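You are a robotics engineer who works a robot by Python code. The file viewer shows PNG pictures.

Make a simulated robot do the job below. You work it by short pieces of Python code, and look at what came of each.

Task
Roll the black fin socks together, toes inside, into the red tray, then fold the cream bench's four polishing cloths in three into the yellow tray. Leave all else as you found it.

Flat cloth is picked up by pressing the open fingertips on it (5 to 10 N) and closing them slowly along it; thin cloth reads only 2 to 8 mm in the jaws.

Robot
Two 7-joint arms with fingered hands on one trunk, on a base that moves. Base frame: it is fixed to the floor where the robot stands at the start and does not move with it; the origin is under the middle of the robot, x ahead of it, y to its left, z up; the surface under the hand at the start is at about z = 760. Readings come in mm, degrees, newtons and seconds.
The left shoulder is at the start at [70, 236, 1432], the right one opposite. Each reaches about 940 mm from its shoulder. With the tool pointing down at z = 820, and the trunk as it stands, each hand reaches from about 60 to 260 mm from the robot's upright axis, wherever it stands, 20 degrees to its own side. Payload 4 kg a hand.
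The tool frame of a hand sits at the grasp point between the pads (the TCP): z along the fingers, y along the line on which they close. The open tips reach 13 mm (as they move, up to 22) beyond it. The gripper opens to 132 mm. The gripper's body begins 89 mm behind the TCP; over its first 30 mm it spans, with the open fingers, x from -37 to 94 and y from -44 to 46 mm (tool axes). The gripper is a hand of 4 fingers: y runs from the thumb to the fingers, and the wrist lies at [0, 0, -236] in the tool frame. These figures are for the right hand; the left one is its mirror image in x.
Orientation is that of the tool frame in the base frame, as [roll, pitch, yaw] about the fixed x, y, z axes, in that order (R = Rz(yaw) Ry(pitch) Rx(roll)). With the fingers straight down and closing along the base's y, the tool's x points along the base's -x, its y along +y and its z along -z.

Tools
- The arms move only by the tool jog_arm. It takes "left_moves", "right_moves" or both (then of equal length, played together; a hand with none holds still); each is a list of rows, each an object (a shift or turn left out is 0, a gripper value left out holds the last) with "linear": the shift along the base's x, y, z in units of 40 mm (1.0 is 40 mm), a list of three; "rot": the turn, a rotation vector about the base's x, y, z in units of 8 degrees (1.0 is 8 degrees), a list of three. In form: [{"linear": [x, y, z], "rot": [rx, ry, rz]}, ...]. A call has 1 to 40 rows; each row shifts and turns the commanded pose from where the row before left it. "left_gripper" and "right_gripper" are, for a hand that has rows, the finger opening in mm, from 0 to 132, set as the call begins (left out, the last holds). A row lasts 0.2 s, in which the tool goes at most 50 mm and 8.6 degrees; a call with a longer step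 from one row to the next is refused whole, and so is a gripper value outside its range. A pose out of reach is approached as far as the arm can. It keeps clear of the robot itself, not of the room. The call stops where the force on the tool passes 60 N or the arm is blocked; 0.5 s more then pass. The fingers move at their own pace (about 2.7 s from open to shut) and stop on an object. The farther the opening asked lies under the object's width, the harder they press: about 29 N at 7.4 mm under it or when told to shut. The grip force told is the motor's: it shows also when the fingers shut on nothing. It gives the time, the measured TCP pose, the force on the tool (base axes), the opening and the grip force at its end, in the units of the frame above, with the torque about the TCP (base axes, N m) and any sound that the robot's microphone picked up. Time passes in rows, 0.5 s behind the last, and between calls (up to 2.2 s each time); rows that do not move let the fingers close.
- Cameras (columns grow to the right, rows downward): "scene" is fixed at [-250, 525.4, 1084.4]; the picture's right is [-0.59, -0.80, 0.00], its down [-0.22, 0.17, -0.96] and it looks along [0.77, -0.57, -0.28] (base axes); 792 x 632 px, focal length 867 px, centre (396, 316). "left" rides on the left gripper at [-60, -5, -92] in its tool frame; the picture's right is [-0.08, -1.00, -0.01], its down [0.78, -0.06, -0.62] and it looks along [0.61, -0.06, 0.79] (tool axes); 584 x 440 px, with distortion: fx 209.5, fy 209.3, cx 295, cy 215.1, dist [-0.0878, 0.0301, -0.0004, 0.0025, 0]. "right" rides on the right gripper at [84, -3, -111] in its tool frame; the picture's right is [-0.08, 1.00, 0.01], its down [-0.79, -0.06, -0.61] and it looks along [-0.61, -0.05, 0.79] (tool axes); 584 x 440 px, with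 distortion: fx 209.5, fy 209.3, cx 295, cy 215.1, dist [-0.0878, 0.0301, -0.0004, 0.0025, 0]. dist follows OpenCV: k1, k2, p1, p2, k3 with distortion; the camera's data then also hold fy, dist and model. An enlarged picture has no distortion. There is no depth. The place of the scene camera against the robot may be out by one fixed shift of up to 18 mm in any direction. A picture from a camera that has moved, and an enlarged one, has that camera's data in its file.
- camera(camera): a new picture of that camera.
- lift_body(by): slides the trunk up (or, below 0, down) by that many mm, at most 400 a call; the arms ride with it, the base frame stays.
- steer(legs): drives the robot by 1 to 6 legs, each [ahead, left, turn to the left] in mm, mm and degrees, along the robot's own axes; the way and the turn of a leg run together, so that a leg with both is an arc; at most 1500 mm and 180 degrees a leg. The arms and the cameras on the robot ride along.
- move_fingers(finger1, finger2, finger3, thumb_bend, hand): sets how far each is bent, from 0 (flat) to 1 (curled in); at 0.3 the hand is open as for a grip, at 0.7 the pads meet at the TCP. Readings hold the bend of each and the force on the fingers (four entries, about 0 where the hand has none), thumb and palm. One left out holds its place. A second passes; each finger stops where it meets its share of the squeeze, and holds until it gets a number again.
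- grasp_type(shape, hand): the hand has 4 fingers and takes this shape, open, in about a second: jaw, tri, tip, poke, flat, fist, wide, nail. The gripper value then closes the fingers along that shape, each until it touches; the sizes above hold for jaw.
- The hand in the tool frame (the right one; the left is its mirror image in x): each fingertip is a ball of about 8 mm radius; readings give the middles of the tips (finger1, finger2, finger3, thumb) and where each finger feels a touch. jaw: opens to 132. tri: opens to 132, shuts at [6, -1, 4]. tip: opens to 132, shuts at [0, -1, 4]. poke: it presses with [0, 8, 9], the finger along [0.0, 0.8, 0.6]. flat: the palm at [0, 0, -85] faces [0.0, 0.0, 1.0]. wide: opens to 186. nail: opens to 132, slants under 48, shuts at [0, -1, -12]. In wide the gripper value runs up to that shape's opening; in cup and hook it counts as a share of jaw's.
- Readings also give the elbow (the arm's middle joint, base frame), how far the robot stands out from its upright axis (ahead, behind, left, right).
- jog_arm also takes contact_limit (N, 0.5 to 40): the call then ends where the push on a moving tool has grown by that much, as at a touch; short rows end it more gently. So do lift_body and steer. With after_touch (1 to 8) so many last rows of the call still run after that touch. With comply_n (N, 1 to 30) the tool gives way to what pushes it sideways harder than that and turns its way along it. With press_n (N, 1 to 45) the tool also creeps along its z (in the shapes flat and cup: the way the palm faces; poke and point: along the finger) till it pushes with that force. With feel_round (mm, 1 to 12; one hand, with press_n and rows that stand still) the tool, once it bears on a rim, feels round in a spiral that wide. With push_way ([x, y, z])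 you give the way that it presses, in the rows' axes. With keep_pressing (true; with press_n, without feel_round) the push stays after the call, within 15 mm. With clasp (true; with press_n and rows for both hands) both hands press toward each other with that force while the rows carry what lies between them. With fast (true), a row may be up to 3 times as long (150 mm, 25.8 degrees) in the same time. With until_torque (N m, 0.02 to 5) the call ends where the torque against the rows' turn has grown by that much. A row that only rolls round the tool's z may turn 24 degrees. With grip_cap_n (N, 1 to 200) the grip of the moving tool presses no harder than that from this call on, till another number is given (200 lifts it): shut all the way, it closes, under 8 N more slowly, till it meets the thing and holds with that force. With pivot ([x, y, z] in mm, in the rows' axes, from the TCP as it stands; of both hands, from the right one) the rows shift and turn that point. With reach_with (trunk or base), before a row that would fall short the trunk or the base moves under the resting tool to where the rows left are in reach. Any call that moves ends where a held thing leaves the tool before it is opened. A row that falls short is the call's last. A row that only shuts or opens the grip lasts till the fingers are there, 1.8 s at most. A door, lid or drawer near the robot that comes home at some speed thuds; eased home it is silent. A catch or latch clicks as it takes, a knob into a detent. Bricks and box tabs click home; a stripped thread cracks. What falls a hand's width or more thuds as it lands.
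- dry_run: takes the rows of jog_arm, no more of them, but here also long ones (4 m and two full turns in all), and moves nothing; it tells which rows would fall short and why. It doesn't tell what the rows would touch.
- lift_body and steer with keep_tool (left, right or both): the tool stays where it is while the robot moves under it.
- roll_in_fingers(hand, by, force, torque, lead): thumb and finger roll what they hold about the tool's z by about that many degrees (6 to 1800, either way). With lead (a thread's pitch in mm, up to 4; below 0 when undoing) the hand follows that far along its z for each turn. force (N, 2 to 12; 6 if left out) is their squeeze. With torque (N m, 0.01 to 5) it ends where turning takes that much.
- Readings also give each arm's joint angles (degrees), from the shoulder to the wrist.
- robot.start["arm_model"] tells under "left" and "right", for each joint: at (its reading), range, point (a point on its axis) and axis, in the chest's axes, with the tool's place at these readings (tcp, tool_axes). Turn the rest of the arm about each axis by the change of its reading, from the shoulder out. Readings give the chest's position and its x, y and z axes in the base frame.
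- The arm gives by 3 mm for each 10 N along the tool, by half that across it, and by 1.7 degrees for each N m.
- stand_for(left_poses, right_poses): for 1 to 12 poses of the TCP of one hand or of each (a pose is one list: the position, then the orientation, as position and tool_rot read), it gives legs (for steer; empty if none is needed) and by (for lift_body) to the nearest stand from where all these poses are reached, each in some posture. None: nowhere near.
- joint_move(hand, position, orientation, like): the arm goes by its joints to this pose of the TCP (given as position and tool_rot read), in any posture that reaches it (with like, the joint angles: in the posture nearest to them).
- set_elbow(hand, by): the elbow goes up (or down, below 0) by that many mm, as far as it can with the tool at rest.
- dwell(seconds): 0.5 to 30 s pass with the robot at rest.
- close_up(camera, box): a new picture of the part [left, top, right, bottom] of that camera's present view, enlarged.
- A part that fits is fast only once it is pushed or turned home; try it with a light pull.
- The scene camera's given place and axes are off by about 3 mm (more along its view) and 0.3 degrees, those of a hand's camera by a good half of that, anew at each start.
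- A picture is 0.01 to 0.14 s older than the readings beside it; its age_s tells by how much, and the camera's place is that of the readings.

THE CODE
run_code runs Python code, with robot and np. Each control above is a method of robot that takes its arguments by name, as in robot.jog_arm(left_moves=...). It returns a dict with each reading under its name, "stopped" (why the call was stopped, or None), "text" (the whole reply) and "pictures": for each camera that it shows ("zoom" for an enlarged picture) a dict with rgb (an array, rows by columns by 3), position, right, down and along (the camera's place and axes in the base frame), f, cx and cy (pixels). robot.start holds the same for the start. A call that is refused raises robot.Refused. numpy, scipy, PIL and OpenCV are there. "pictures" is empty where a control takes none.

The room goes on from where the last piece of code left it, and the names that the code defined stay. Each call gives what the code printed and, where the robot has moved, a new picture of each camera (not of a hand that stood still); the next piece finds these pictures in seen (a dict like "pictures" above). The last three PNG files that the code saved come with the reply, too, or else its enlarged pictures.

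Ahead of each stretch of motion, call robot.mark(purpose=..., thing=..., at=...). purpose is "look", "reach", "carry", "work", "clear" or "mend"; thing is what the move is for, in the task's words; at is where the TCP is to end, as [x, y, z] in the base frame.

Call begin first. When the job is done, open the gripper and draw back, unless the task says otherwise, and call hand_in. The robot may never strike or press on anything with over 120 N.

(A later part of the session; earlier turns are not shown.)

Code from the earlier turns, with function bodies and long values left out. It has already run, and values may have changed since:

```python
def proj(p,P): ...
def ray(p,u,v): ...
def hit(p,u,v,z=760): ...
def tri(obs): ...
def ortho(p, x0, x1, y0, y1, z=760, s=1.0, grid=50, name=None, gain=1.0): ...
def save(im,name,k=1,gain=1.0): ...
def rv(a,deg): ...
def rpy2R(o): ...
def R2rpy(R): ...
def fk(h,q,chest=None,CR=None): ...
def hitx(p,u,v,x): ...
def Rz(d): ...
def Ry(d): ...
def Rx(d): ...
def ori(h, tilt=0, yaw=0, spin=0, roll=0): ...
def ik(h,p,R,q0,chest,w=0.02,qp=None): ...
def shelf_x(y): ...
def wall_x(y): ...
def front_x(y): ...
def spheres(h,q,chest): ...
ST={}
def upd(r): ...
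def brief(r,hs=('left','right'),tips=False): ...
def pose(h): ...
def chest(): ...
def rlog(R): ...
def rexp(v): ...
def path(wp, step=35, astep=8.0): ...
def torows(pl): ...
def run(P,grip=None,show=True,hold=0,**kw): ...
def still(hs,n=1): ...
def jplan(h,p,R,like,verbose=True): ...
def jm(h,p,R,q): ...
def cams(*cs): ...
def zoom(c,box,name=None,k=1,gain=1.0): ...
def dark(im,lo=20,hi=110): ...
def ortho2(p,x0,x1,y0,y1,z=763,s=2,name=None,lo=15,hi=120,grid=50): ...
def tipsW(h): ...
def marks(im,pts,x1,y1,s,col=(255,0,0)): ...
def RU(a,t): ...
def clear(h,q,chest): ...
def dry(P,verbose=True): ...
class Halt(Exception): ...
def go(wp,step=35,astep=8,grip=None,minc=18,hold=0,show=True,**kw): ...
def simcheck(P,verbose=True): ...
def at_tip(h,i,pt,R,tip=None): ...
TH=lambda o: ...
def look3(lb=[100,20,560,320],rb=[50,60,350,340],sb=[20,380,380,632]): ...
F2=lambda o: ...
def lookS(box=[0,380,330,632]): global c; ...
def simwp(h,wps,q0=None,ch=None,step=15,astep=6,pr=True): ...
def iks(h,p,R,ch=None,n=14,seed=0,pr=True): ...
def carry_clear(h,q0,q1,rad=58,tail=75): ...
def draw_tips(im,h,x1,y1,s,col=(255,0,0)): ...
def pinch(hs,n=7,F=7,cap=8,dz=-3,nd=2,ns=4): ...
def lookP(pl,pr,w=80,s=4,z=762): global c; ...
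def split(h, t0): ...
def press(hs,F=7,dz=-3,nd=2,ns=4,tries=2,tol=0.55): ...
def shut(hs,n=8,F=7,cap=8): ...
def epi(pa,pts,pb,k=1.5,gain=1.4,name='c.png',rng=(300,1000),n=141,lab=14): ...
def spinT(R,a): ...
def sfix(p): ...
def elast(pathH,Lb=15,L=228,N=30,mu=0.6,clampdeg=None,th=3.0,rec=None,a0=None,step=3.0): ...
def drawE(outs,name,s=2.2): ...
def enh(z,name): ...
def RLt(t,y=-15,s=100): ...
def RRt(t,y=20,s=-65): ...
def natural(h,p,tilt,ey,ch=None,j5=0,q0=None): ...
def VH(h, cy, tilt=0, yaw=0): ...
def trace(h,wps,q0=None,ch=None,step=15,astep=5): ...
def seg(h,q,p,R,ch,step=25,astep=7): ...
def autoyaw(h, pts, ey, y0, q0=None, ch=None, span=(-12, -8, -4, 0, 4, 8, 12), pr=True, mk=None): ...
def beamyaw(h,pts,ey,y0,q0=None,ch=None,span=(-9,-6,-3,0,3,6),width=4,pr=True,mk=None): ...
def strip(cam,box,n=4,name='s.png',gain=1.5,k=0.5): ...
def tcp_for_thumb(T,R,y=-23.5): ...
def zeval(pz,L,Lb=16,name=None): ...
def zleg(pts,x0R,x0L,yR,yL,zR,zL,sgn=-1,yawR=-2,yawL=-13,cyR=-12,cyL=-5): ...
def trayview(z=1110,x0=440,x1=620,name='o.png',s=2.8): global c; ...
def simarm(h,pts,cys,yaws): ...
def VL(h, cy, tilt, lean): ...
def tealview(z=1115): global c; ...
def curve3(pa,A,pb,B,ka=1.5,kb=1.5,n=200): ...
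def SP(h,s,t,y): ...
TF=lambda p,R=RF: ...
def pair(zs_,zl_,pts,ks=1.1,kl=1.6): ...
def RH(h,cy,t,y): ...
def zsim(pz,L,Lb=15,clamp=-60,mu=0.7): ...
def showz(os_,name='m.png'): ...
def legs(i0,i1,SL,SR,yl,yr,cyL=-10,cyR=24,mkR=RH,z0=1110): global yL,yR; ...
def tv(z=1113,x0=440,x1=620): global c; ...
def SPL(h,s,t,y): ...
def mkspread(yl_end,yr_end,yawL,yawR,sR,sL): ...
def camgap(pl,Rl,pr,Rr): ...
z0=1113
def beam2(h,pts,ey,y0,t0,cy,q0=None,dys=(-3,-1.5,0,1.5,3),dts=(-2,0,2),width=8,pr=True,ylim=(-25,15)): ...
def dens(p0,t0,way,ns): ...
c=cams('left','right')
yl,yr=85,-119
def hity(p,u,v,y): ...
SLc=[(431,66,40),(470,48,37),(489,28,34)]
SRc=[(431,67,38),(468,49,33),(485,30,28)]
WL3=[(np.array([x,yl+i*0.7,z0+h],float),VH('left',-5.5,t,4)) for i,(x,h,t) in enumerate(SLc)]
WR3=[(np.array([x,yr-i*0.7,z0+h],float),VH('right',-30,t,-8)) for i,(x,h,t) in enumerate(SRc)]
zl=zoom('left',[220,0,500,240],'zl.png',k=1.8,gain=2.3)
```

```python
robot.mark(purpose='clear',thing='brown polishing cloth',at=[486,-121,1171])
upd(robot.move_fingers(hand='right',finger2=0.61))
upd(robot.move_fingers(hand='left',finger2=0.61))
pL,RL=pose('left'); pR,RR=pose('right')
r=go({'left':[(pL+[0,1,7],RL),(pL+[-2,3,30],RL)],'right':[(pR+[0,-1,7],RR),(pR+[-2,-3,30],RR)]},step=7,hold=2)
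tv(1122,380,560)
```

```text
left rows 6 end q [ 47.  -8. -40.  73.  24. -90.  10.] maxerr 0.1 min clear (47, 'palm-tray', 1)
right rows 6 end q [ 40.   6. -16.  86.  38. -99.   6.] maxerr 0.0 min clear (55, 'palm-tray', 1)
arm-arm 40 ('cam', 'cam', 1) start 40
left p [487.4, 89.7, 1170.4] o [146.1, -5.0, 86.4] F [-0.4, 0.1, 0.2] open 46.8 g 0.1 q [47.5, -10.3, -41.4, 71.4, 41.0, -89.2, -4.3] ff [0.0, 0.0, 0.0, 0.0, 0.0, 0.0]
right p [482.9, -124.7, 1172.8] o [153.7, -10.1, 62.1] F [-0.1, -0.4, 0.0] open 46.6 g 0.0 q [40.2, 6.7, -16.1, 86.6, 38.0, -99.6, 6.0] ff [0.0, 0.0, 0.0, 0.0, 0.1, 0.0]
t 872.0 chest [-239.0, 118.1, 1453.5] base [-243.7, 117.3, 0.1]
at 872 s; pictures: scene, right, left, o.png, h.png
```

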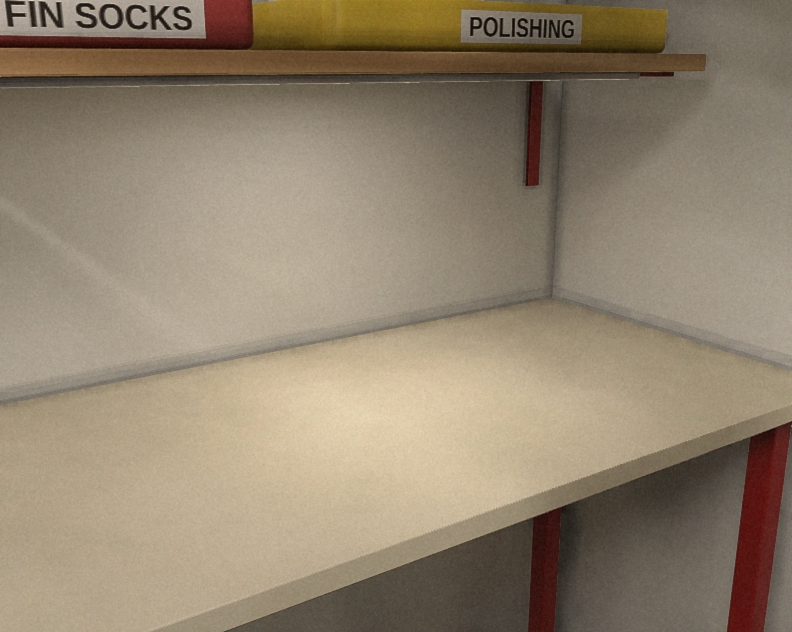

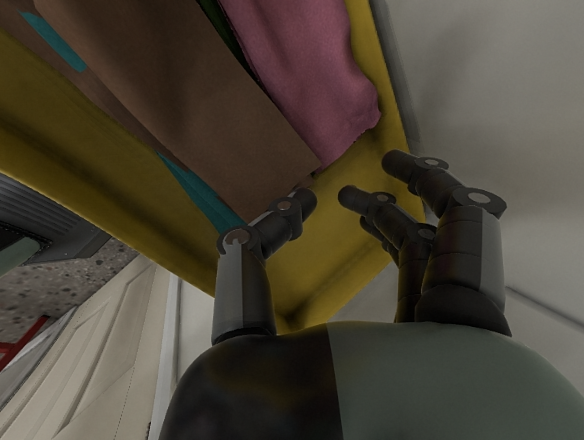

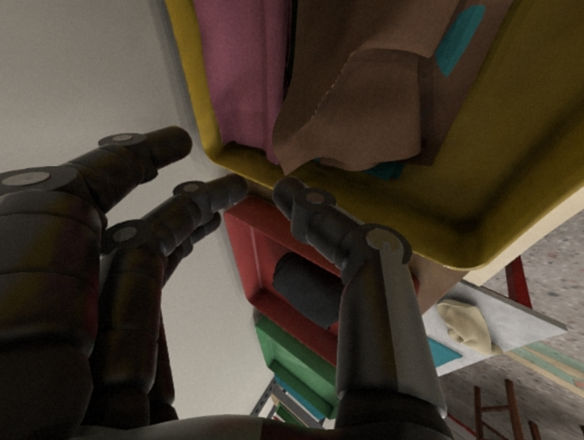

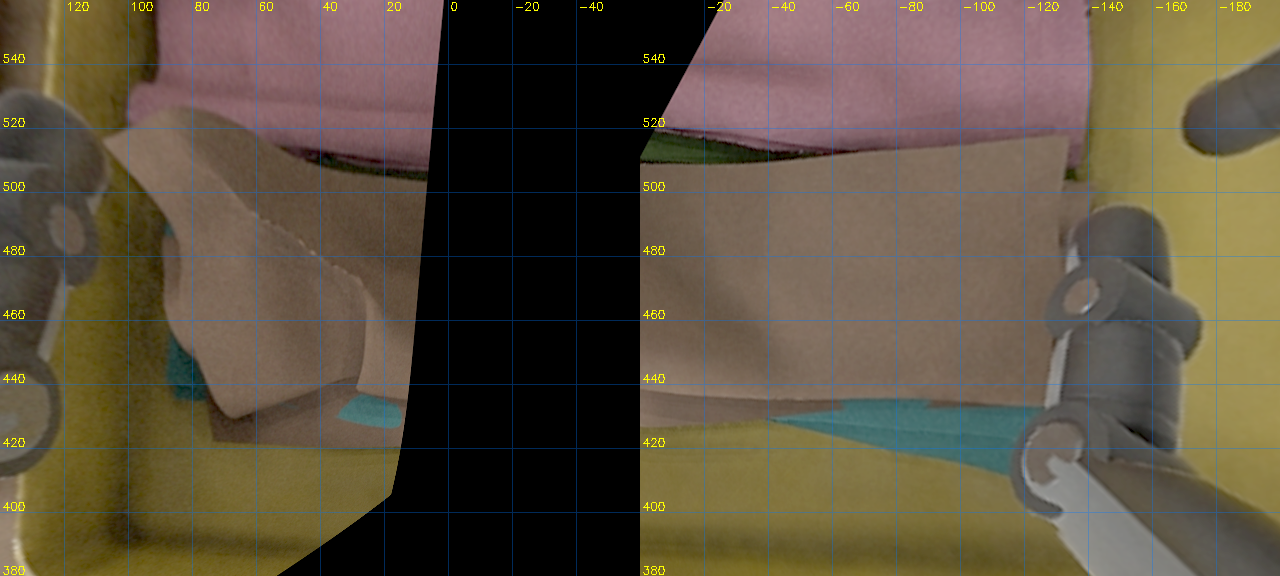

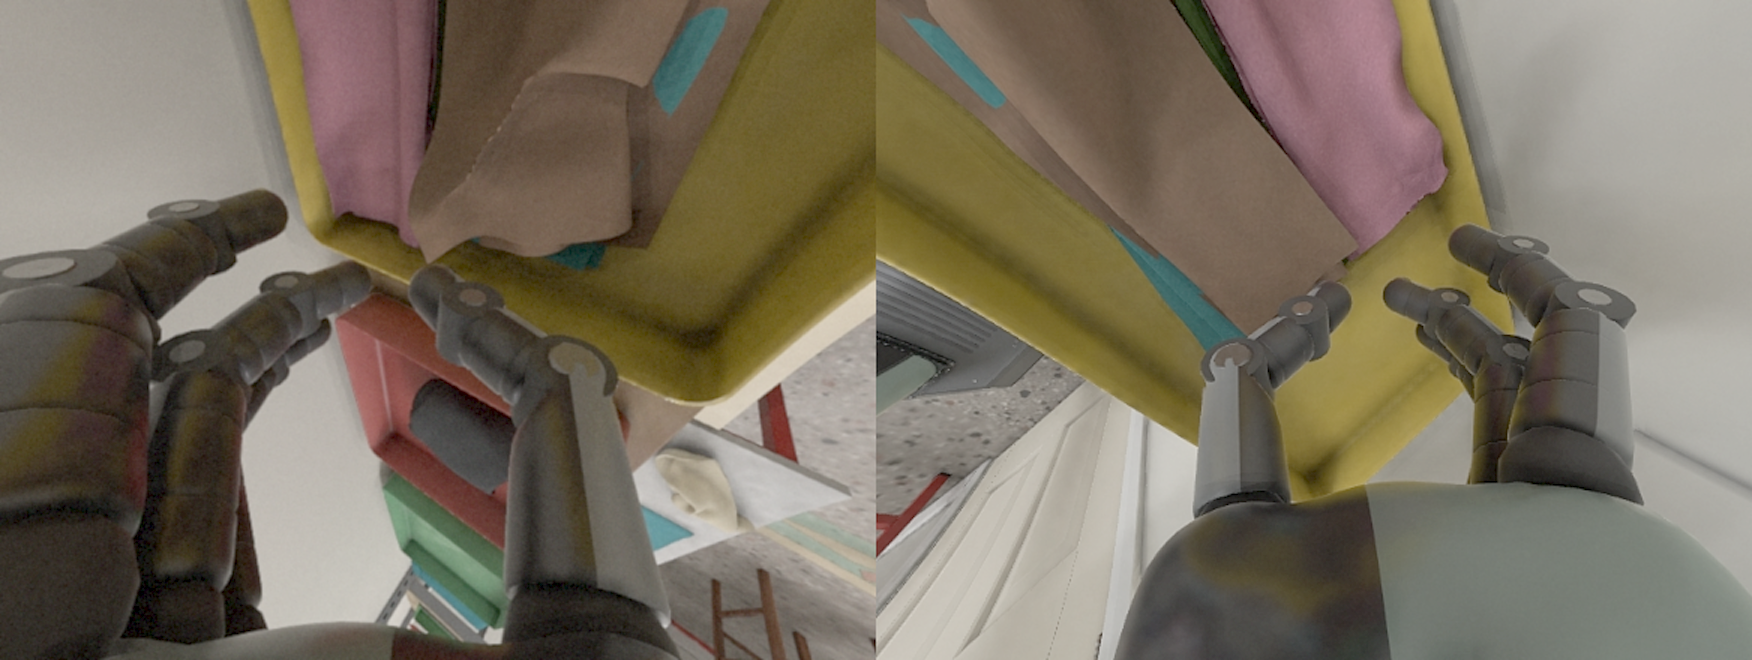

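```python
zl_prev=zl
zl=zoom('left',[240,0,500,200],'zl.png',k=1.8,gain=2.3)
zr=zoom('right',[0,0,360,270],'zr.png',k=1.8,gain=2.2)
print(zl['position'],zr['position'])
```

```text
[ 426.4   24.8 1239.4] [ 460.4  -43.5 1284.8]
at 872 s; pictures: zl.png, zr.png
```

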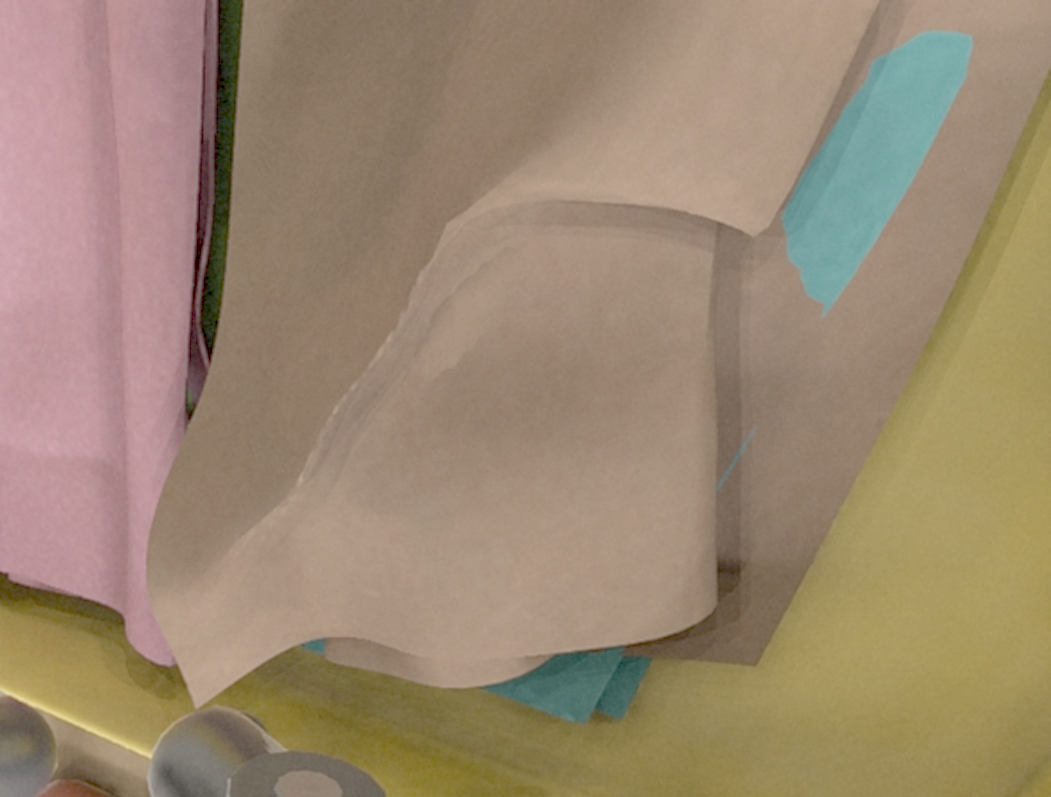

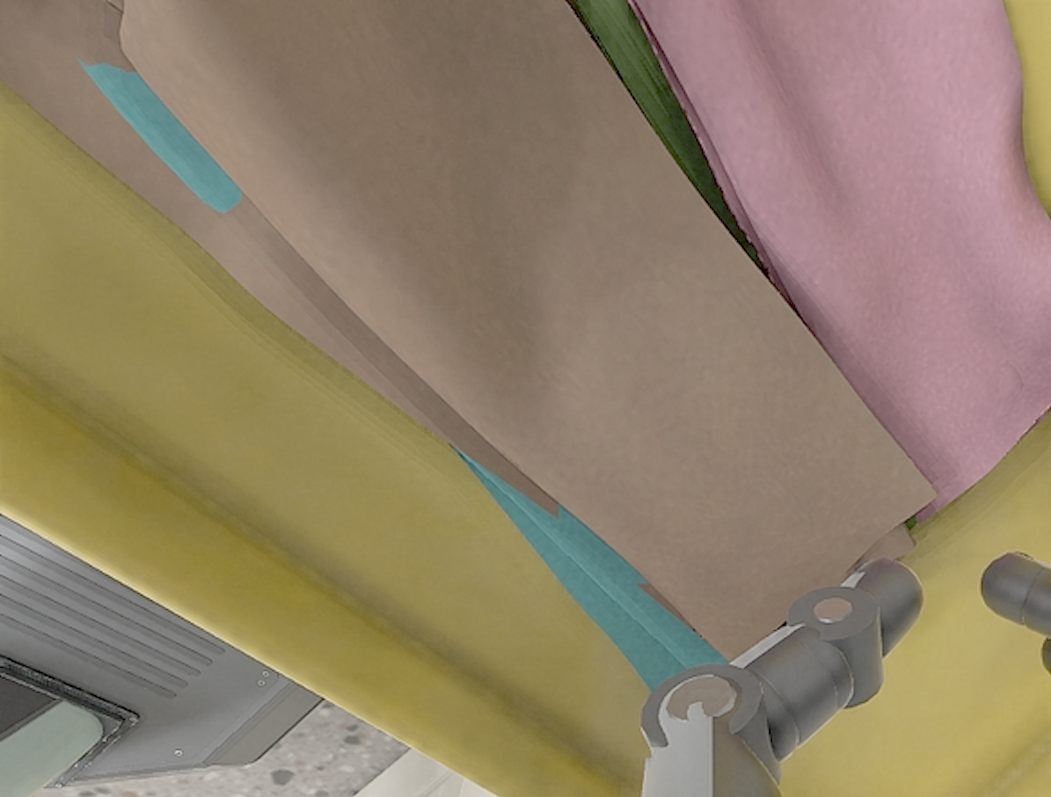

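```python
k=1.8
def T2(a,pa,b,pb,n):
    X,e=tri([(a,pa[0]/k,pa[1]/k),(b,pb[0]/k,pb[1]/k)]); print(n,X.round(),np.round(e,1)); return X
T2(zl,(825,318),zr,(80,62),'teal patch tip')
T2(zl,(755,237),zr,(122,45),'kink')
T2(zl,(965,38),zr,(228,213),'teal patch other end')
T2(zl,(825,318),zl_prev,(793,333),'patch tip LL')
T2(zl,(755,237),zl_prev,(720,250),'kink LL')
T2(zl,(717,608),zl_prev,(692,595),'fold2 end LL')
T2(zl,(757,665),zl_prev,(738,647),'bottom corner LL')
T2(zl,(587,722),zl_prev,(578,687),'teal corner LL')
T2(zl,(623,717),zl_prev,(612,686),'teal corner2 LL')
T2(zl,(560,200),zl_prev,(560,220),'pleat LL')
for n,(u,v) in {'top corner':(197,707),'top hump':(147,570),'side':(340,638),'side2':(500,657),'fold1 end':(450,688),'ridge':(300,490),'ridge2':(445,230)}.items():
    print(n,[hit(zl,u/k,v/k,z).round()[:2].tolist() for z in (1110,1120,1130,1140)])
```

```text
teal patch tip [ 433.   39. 1100.] [2.6 2.6]
kink [ 442.   30. 1116.] [2.5 2.5]
teal patch other end [ 430.   14. 1100.] [2.4 2.4]
patch tip LL [ 430.   37. 1105.] [0.4 0.4]
kink LL [ 440.   29. 1113.] [0.5 0.5]
fold2 end LL [ 430.   77. 1096.] [0.5 0.5]
bottom corner LL [ 421.   87. 1091.] [0. 0.]
teal corner LL [ 443.  104. 1092.] [0.2 0.2]
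teal corner2 LL [ 437.  101. 1093.] [0.1 0.1]
pleat LL [ 464.   27. 1102.] [1.9 1.9]
top corner [[525.0, 117.0], [517.0, 110.0], [509.0, 103.0], [502.0, 95.0]]
top hump [[536.0, 87.0], [528.0, 82.0], [519.0, 77.0], [511.0, 72.0]]
side [[489.0, 91.0], [484.0, 86.0], [479.0, 81.0], [474.0, 76.0]]
side2 [[458.0, 87.0], [456.0, 82.0], [453.0, 77.0], [451.0, 72.0]]
fold1 end [[466.0, 95.0], [463.0, 90.0], [460.0, 84.0], [457.0, 79.0]]
ridge [[499.0, 65.0], [493.0, 62.0], [488.0, 59.0], [482.0, 56.0]]
ridge2 [[478.0, 29.0], [474.0, 29.0], [470.0, 28.0], [466.0, 28.0]]
at 872 s; pictures: none, as the robot has not moved
```

```python
cl=c['left']; p,R=pose('left')
def toolhit(pic,u,v,x):
    o=R.T@(pic['position']-p); d=R.T@ray(pic,u,v); return o+d*(x-o[0])/d[0]
print('big knuckle',toolhit(cl,380,238,-11).round(),'small',toolhit(cl,314,199,-9).round(),'outer edge',toolhit(cl,411,245,-5).round(),toolhit(cl,440,400,-8).round())
print(ST['left_fingertips'],ST['left_bend'])
print('rim',[hit(cl,u,v,1125).round() for u,v in ((470,268),(490,262),(540,226),(583,188),(400,243),(330,215))])
for t,lean in ((34,0),(28,0),(24,8),(22,12),(20,16)):
  for cy in (-5,15,30):
    Rn=VL('left',cy,t,lean); tip=np.array(ST['left_fingertips'][3]); pt=np.array([452,52,1116.])-Rn@tip
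    tr=trace('left',[(pt+[0,0,25],Rn),(pt,Rn),(pt+[0,26,0],Rn)])
    kn=pt+Rn@toolhit(cl,380,238,-11)*1+Rn@[11,0,0]
    print(t,lean,cy,tr[1][:2],tr[2][:2],'knuckle',kn.round(),'other tips z',[(pt+Rn@np.array(f)).round()[[0,1,2]].tolist() for f in ST['left_fingertips'][:3]])
```

```text
big knuckle [-11. -42. -39.] small [ -9. -20. -12.] outer edge [ -5. -59. -35.] [ -8. -41. -85.]
[[-23.3, 49.8, 6.1], [0.6, 22.8, 4.8], [22.9, 40.0, 4.6], [0.4, -8.8, 2.6]] [0.45, 0.61, 0.5, 0.71]
rim [array([ 380.,  126., 1125.]), array([ 375.,  117., 1125.]), array([ 371.,   88., 1125.]), array([ 372.,   68., 1125.]), array([ 421.,  128., 1125.]), array([ 473.,  127., 1125.])]
34 0 -5 (array([ 39.,  -9., -39.,  77.,  10., -85.,  26.]), np.float64(0.0)) (array([ 38.,  -6., -37.,  81.,   9., -86.,  24.]), np.float64(0.0)) knuckle [ 402.   56. 1132.] other tips z [[500.0, 24.0, 1146.0], [479.0, 50.0, 1132.0], [495.0, 71.0, 1142.0]]
34 0 15 (array([ 47.,  -9., -50.,  69.,  13., -91.,  50.]), np.float64(0.0)) (array([ 46.,  -6., -49.,  73.,  13., -92.,  48.]), np.float64(0.0)) knuckle [ 403.   39. 1132.] other tips z [[507.0, 42.0, 1146.0], [478.0, 59.0, 1132.0], [486.0, 84.0, 1142.0]]
34 0 30 (array([ 51.,  -9., -52.,  65.,  -3., -95.,  79.]), np.float64(7.9)) (array([ 51.,  -8., -50.,  65.,  -2., -97.,  76.]), np.float64(3.1)) knuckle [ 408.   26. 1132.] other tips z [[508.0, 57.0, 1146.0], [476.0, 66.0, 1132.0], [477.0, 92.0, 1142.0]]
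28 0 -5 (array([ 58.,  -7., -38.,  58., -71., -74., 103.]), np.float64(0.0)) (array([ 57.,  -5., -36.,  61., -75., -75., 104.]), np.float64(0.0)) knuckle [ 403.   56. 1137.] other tips z [[503.0, 24.0, 1140.0], [481.0, 50.0, 1129.0], [498.0, 71.0, 1137.0]]
28 0 15 (array([ 46.,  -9., -42.,  69., -10., -92.,  65.]), np.float64(7.3)) (array([ 46.,  -9., -38.,  69.,  -8., -94.,  60.]), np.float64(3.0)) knuckle [ 405.   39. 1137.] other tips z [[510.0, 43.0, 1140.0], [480.0, 60.0, 1129.0], [489.0, 85.0, 1137.0]]
28 0 30 (array([ 49.,  -9., -47.,  67.,  -1., -96.,  74.]), np.float64(14.3)) (array([ 49.,  -9., -45.,  66.,   2., -97.,  69.]), np.float64(9.5)) knuckle [ 410.   27. 1137.] other tips z [[510.0, 58.0, 1140.0], [477.0, 67.0, 1129.0], [479.0, 93.0, 1137.0]]
24 8 -5 (array([ 57.,  -7., -30.,  56., -73., -71., 100.]), np.float64(0.0)) (array([ 56.,  -5., -27.,  59., -77., -71., 102.]), np.float64(0.0)) knuckle [ 405.   59. 1140.] other tips z [[505.0, 27.0, 1140.0], [482.0, 51.0, 1127.0], [499.0, 73.0, 1131.0]]
24 8 15 (array([ 62.,  -8., -40.,  51., -75., -71., 128.]), np.float64(0.2)) (array([ 61.,  -6., -38.,  55., -79., -72., 130.]), np.float64(0.0)) knuckle [ 406.   43. 1140.] other tips z [[510.0, 46.0, 1140.0], [480.0, 61.0, 1127.0], [489.0, 88.0, 1131.0]]
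24 8 30 (array([ 45.,  -9., -39.,  71., -10., -92.,  80.]), np.float64(10.1)) (array([ 45.,  -9., -37.,  71.,  -3., -95.,  70.]), np.float64(5.9)) knuckle [ 410.   31. 1140.] other tips z [[510.0, 62.0, 1140.0], [477.0, 68.0, 1127.0], [479.0, 96.0, 1131.0]]
22 12 -5 (array([ 56.,  -7., -25.,  55., -74., -69.,  99.]), np.float64(0.0)) (array([ 55.,  -5., -23.,  57., -78., -69., 100.]), np.float64(0.0)) knuckle [ 406.   61. 1141.] other tips z [[506.0, 28.0, 1139.0], [482.0, 52.0, 1126.0], [500.0, 73.0, 1127.0]]
22 12 15 (array([ 59.,  -7., -35.,  54., -74., -71., 125.]), np.float64(0.0)) (array([ 58.,  -5., -33.,  57., -78., -71., 127.]), np.float64(0.0)) knuckle [ 406.   45. 1141.] other tips z [[511.0, 48.0, 1139.0], [481.0, 62.0, 1126.0], [490.0, 88.0, 1127.0]]
22 12 30 (array([ 64.,  -9., -43.,  49., -76., -70., 147.]), np.float64(8.4)) (array([ 63.,  -6., -41.,  52., -81., -71., 149.]), np.float64(0.0)) knuckle [ 409.   33. 1141.] other tips z [[510.0, 63.0, 1139.0], [477.0, 69.0, 1126.0], [479.0, 97.0, 1127.0]]
20 16 -5 (array([ 56.,  -8., -21.,  53., -75., -67.,  97.]), np.float64(0.0)) (array([ 55.,  -6., -19.,  55., -79., -67.,  98.]), np.float64(0.0)) knuckle [ 407.   63. 1142.] other tips z [[506.0, 29.0, 1139.0], [483.0, 52.0, 1124.0], [501.0, 74.0, 1124.0]]
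20 16 15 (array([ 56.,  -7., -29.,  57., -72., -72., 120.]), np.float64(0.0)) (array([ 55.,  -5., -26.,  60., -77., -72., 122.]), np.float64(0.0)) knuckle [ 406.   47. 1142.] other tips z [[511.0, 49.0, 1139.0], [481.0, 62.0, 1124.0], [490.0, 89.0, 1124.0]]
20 16 30 (array([ 58.,  -8., -34.,  55., -73., -75., 139.]), np.float64(0.2)) (array([ 57.,  -6., -31.,  58., -78., -76., 141.]), np.float64(0.0)) knuckle [ 409.   36. 1142.] other tips z [[510.0, 64.0, 1139.0], [477.0, 69.0, 1124.0], [479.0, 98.0, 1124.0]]
at 872 s; pictures: none, as the robot has not moved
```

```python
pL,RL=pose('left'); tip=np.array(ST['left_fingertips'][3]); off=RL@tip
robot.mark(purpose='mend',thing='brown polishing cloth, smooth the pleat at its left end',at=[float(x) for x in (np.array([453,74,1114.])-off).round()])
upd(robot.move_fingers(hand='left',finger1=0.33,finger2=0.33,finger3=0.33))
r=go({'left':[(np.array([456,54,1142.])-off,RL),(np.array([453,50,1122.])-off,RL),(np.array([453,50,1114.])-off,RL)]},step=[18,10,4],hold=2)
print(tipsW('left').round(), ST.get('left_touch'), [k for k in ST if k.startswith('left')])
zl=zoom('left',[220,60,480,260],'zl.png',k=1.8,gain=2.3)
zr=zoom('right',[0,0,200,150],'zr.png',k=1.8,gain=2.3)
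```

```text
left rows 8 end q [ 43.  -9. -46.  73.  20. -87.  21.] maxerr 0.1 min clear (24, 'palm-tray', 8)
arm-arm 23 ('wrist', 'fore', 6) start 47
left rows 8 end q [ 43.  -9. -46.  73.  20. -87.  21.] maxerr 0.1 min clear (24, 'palm-tray', 8)
arm-arm 23 ('wrist', 'fore', 6) start 47
Traceback (most recent call last):
  File "code401", line 4, in <module>
    r=go({'left':[(np.array([456,54,1142.])-off,RL),(np.array([453,50,1122.])-off,RL),(np.array([453,50,1114.])-off,RL)]},step=[18,10,4],hold=2)
  File "code32", line 41, in go
    if W<minc: simcheck(P); raise Halt('clearance %s'%W)
                            ^^^^^^^^^^^^^^^^^^^^^^^^^^^^
Halt: clearance -1
at 873 s; pictures: scene, left
```

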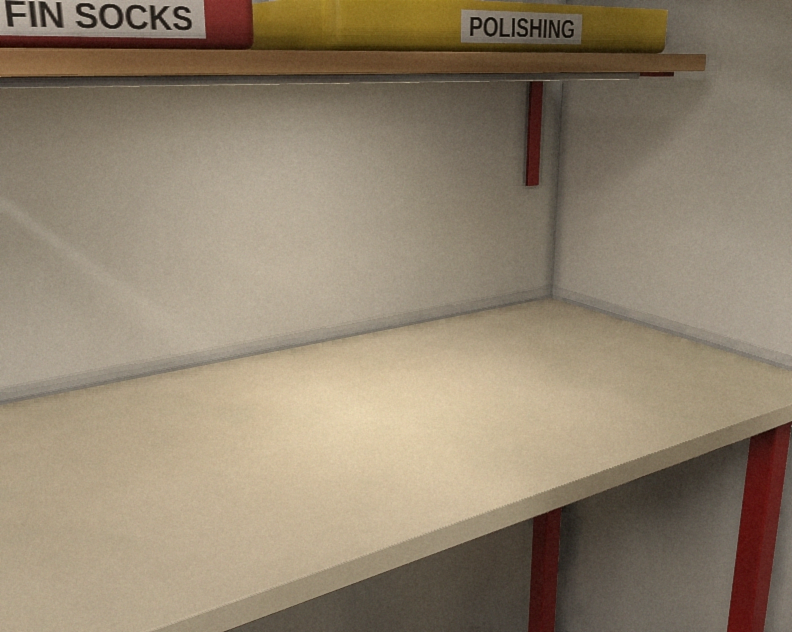

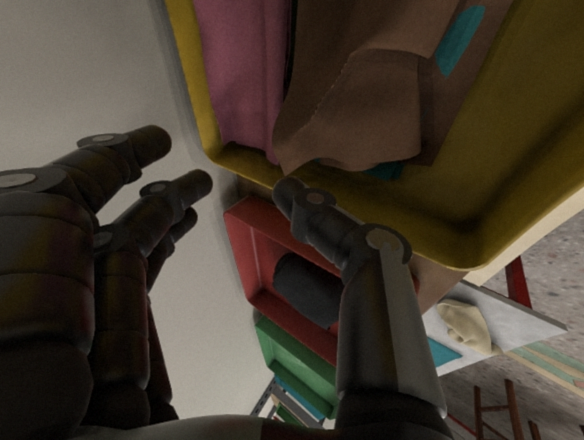

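```python
pR,RR=pose('right')
WLm=[(np.array([456,54,1142.])-off,RL),(np.array([453,50,1122.])-off,RL),(np.array([453,50,1114.])-off,RL)]
WRm=[(np.array([478,-144,1200.]),RR),(np.array([476,-148,1208.]),RR),(np.array([476,-148,1208.]),RR)]
print(trace('right',WRm))
r=go({'left':WLm,'right':WRm},step=[18,10,4],hold=2)
print(tipsW('left').round(), [k for k in ST if k.startswith('left')])
zl=zoom('left',[220,60,480,260],'zl.png',k=1.8,gain=2.3)
zr=zoom('right',[0,0,200,150],'zr.png',k=1.8,gain=2.3)
```

```text
[(array([  42.,    9.,  -15.,   88.,   37., -103.,    5.]), np.float64(0.0), -163, -154, -163), (array([  42.,    9.,  -15.,   89.,   37., -105.,    5.]), np.float64(0.0), -167, -167, -167), (array([  42.,    9.,  -15.,   89.,   37., -105.,    5.]), np.float64(0.0), -167, -167, -167)]
left rows 8 end q [ 43.  -9. -46.  73.  20. -87.  21.] maxerr 0.1 min clear (24, 'palm-tray', 8)
right rows 8 end q [  42.    9.  -15.   89.   37. -105.    5.] maxerr 0.0 min clear (91, 'palm-tray', 1)
left p [458.5, 48.2, 1120.6] o [146.1, -5.0, 86.4] F [-0.2, 0.1, 0.1] open 64.9 g 0.1 q [43.2, -12.8, -46.9, 69.3, 42.9, -84.8, -0.2] ff [0.1, 0.0, 0.0, 0.0, 0.0, 0.0]
right p [476.6, -148.6, 1208.3] o [153.8, -10.1, 62.1] F [0.0, -0.1, 0.2] open 46.6 g 0.1 q [42.3, 9.5, -14.8, 89.3, 36.9, -104.7, 5.4] ff [0.1, 0.1, 0.1, 0.0, 0.1, 0.1]
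t 875.5 chest [-239.0, 117.7, 1453.5] base [-243.7, 117.3, 0.1]
[[ 517.   19. 1153.]
 [ 519.   42. 1153.]
 [ 520.   64. 1156.]
 [ 455.   48. 1114.]] ['left_position', 'left_tool_rot', 'left_wrist_force', 'left_ft_torque', 'left_opening', 'left_gripper_force', 'left_shape', 'left_bend', 'left_finger forces', 'left_fingertips', 'left_joint angles', 'left_elbow', "left joints allow a turn about the tool's z of", 'left_mean force', 'left_touch']
at 876 s; pictures: scene, right, left, zl.png, zr.png
```

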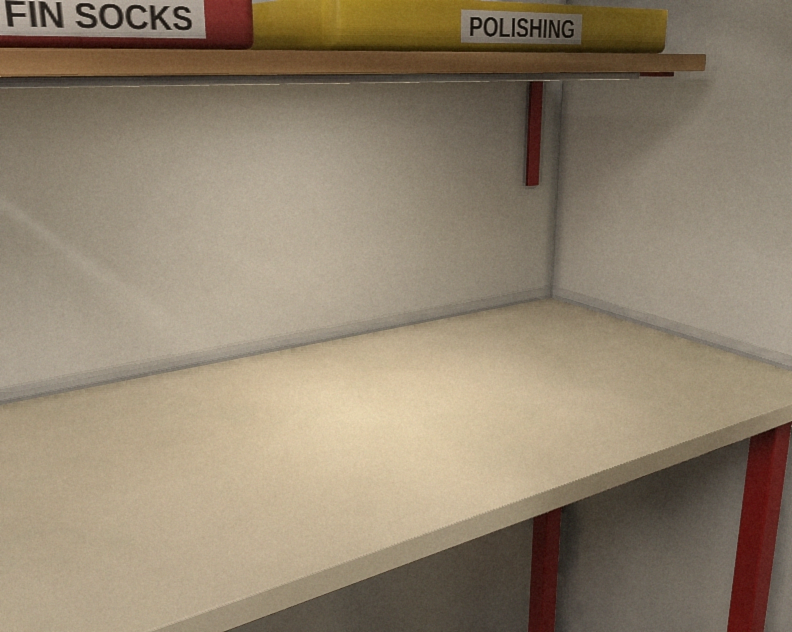

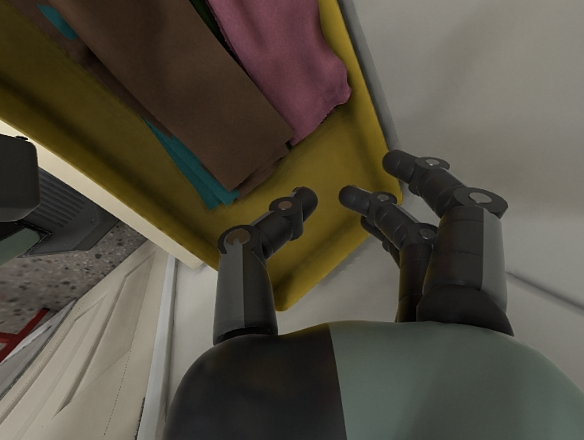

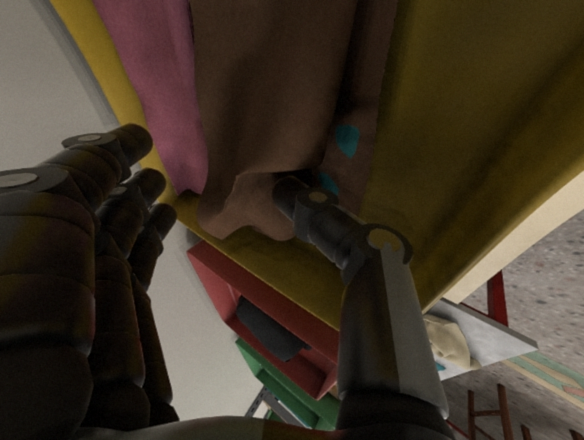

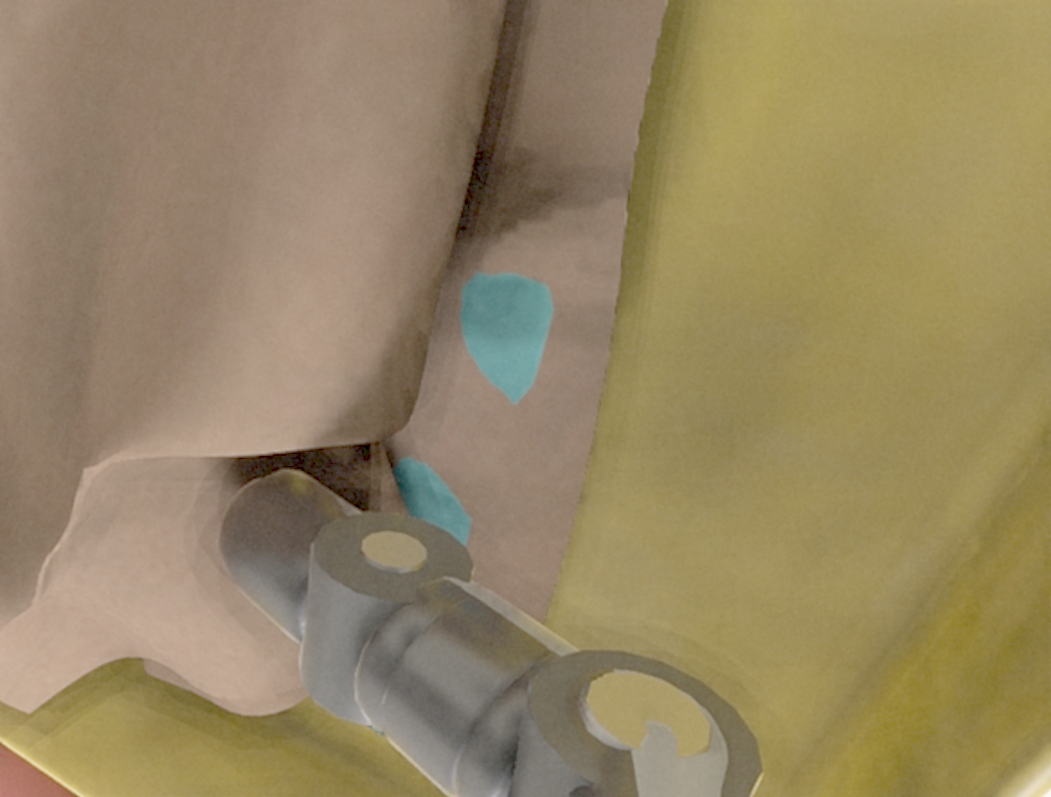

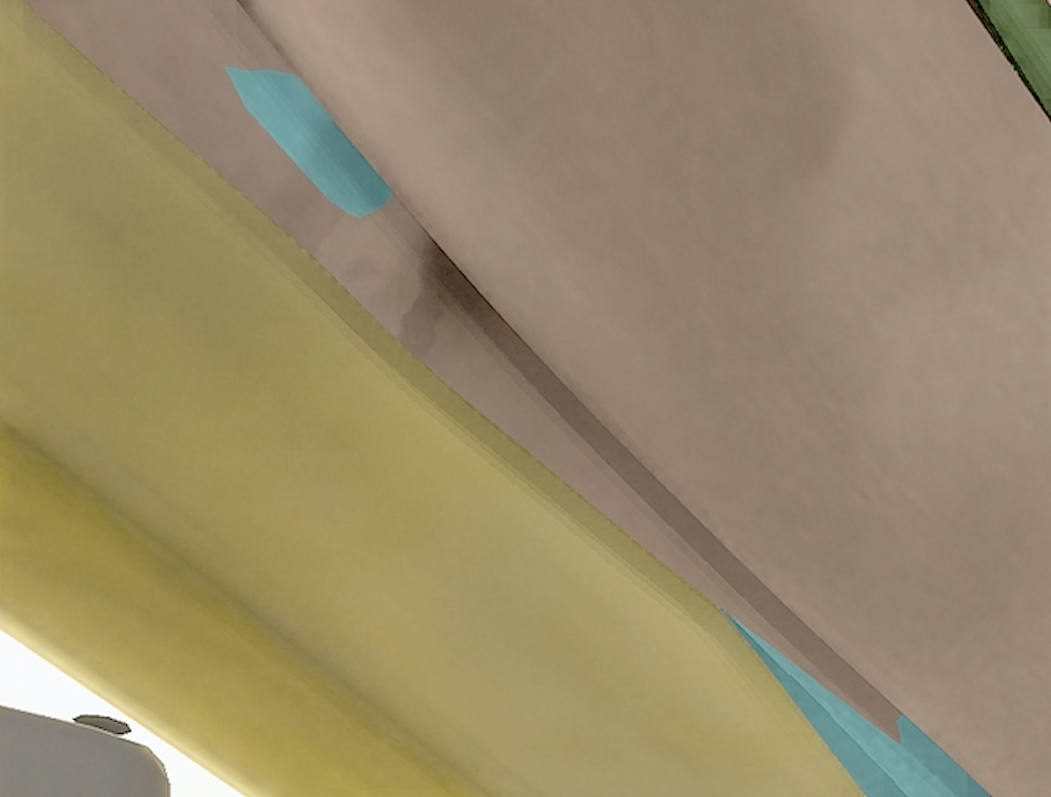

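```python
print(r.get('left_touch'), r.get('left_mean force'))
zl0=zl; pA,RL=pose('left')
r=go({'left':[(pA+[0,2,-1.5],RL),(pA+[-1,13,-1.5],RL)]},step=3,hold=2)
print(r.get('left_touch'), r.get('left_mean force'))
zl=zoom('left',[220,60,480,260],'zl.png',k=1.8,gain=2.3)
save(np.hstack([ortho(zl0,400,540,0,130,z=1108,s=4,gain=2.2,grid=20),ortho(zl,400,540,0,130,z=1108,s=4,gain=2.2,grid=20)]),'o.png')
```

```text
None [-0.28, 0.05, 0.05]
left rows 5 end q [ 42.  -7. -46.  75.  20. -87.  20.] maxerr 0.1 min clear (22, 'palm-tray', 1)
left p [457.8, 62.2, 1119.2] o [146.1, -5.0, 86.4] F [-0.2, -0.2, 0.1] open 65.0 g 0.1 q [42.3, -10.9, -46.6, 71.7, 43.0, -85.4, -1.0] ff [0.1, 0.0, 0.1, 0.1, 0.1, 0.1]
t 877.0 chest [-239.1, 117.9, 1453.5] base [-243.7, 117.3, 0.1]
None [-0.43, 0.19, 0.06]
at 877 s; pictures: scene, left, zl.png, o.png
```

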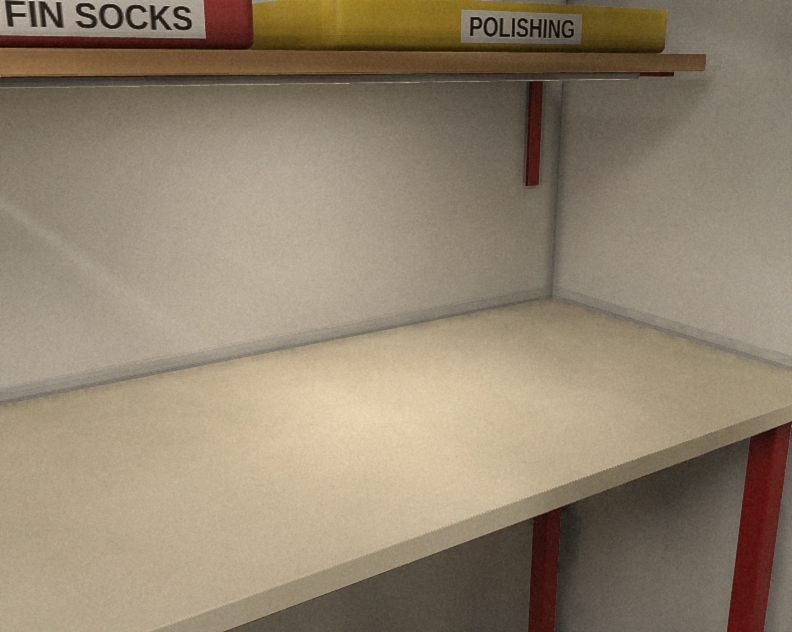

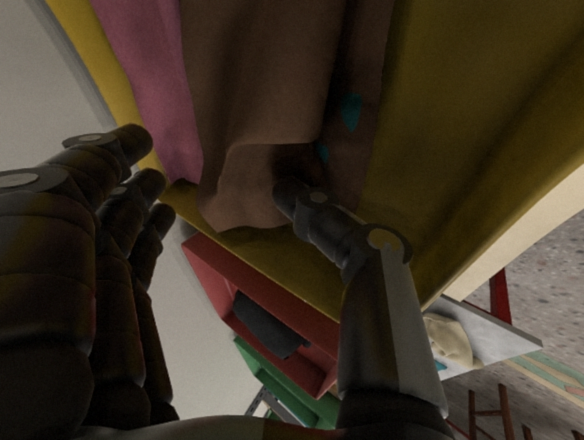

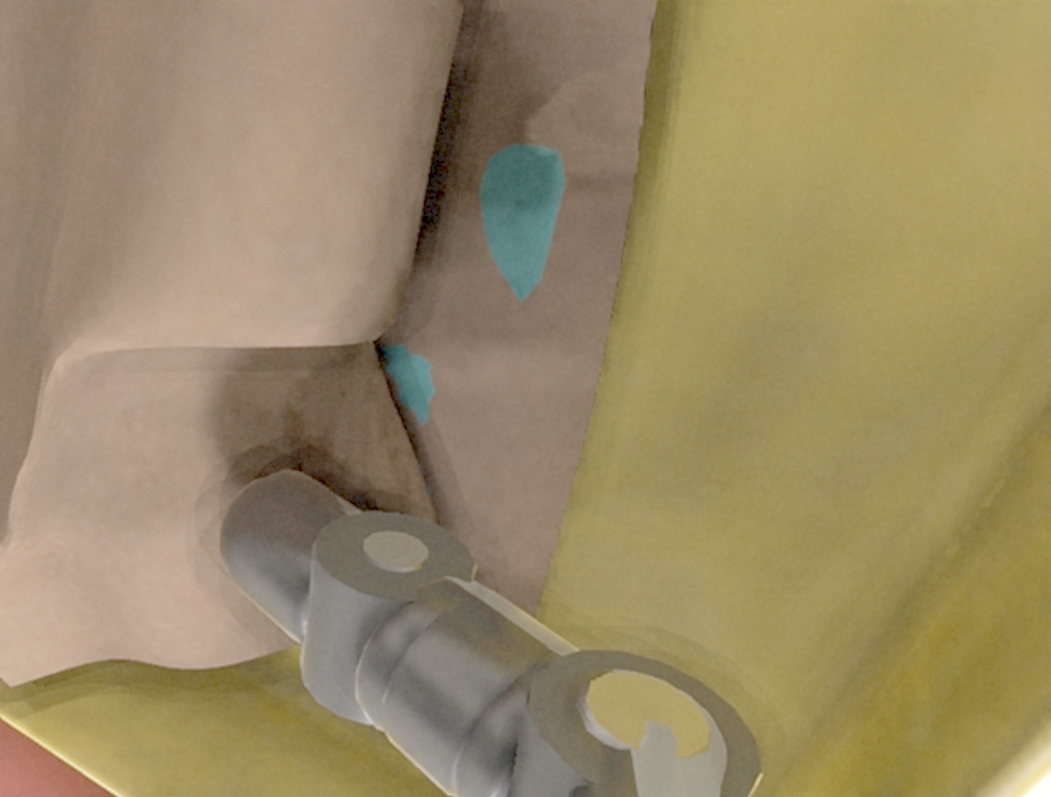

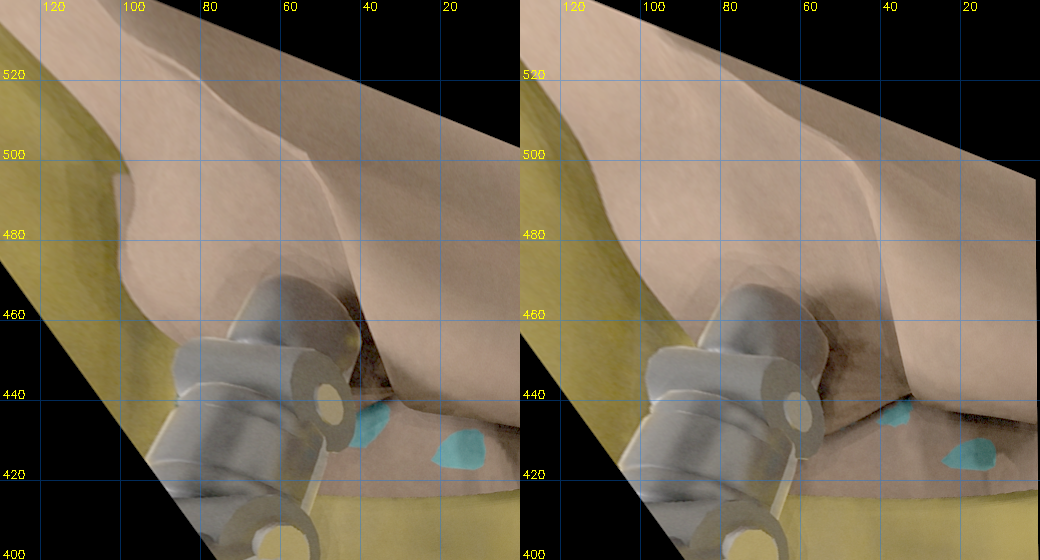

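```python
pA,RL=pose('left')
r=go({'left':[(pA+[1,12,0],RL),(pA+[3,13,10],RL),(pA+[14,20,48],RL)]},step=[3,5,14],hold=2)
zl=zoom('left',[200,0,480,230],'zl.png',k=1.8,gain=2.3)
tv(1108,380,560)
```

```text
left rows 11 end q [ 46.  -8. -43.  76.  30. -91.   7.] maxerr 0.1 min clear (22, 'palm-tray', 1)
left p [472.5, 81.9, 1167.9] o [146.1, -5.0, 86.4] F [-0.1, 0.2, -0.1] open 65.0 g 0.0 q [46.7, -9.2, -44.7, 74.2, 42.0, -91.1, -2.4] ff [0.0, 0.0, 0.1, 0.0, 0.1, 0.0]
t 879.7 chest [-238.9, 118.0, 1453.5] base [-243.7, 117.3, 0.1]
at 880 s; pictures: scene, left, zl.png, o.png, h.png
```

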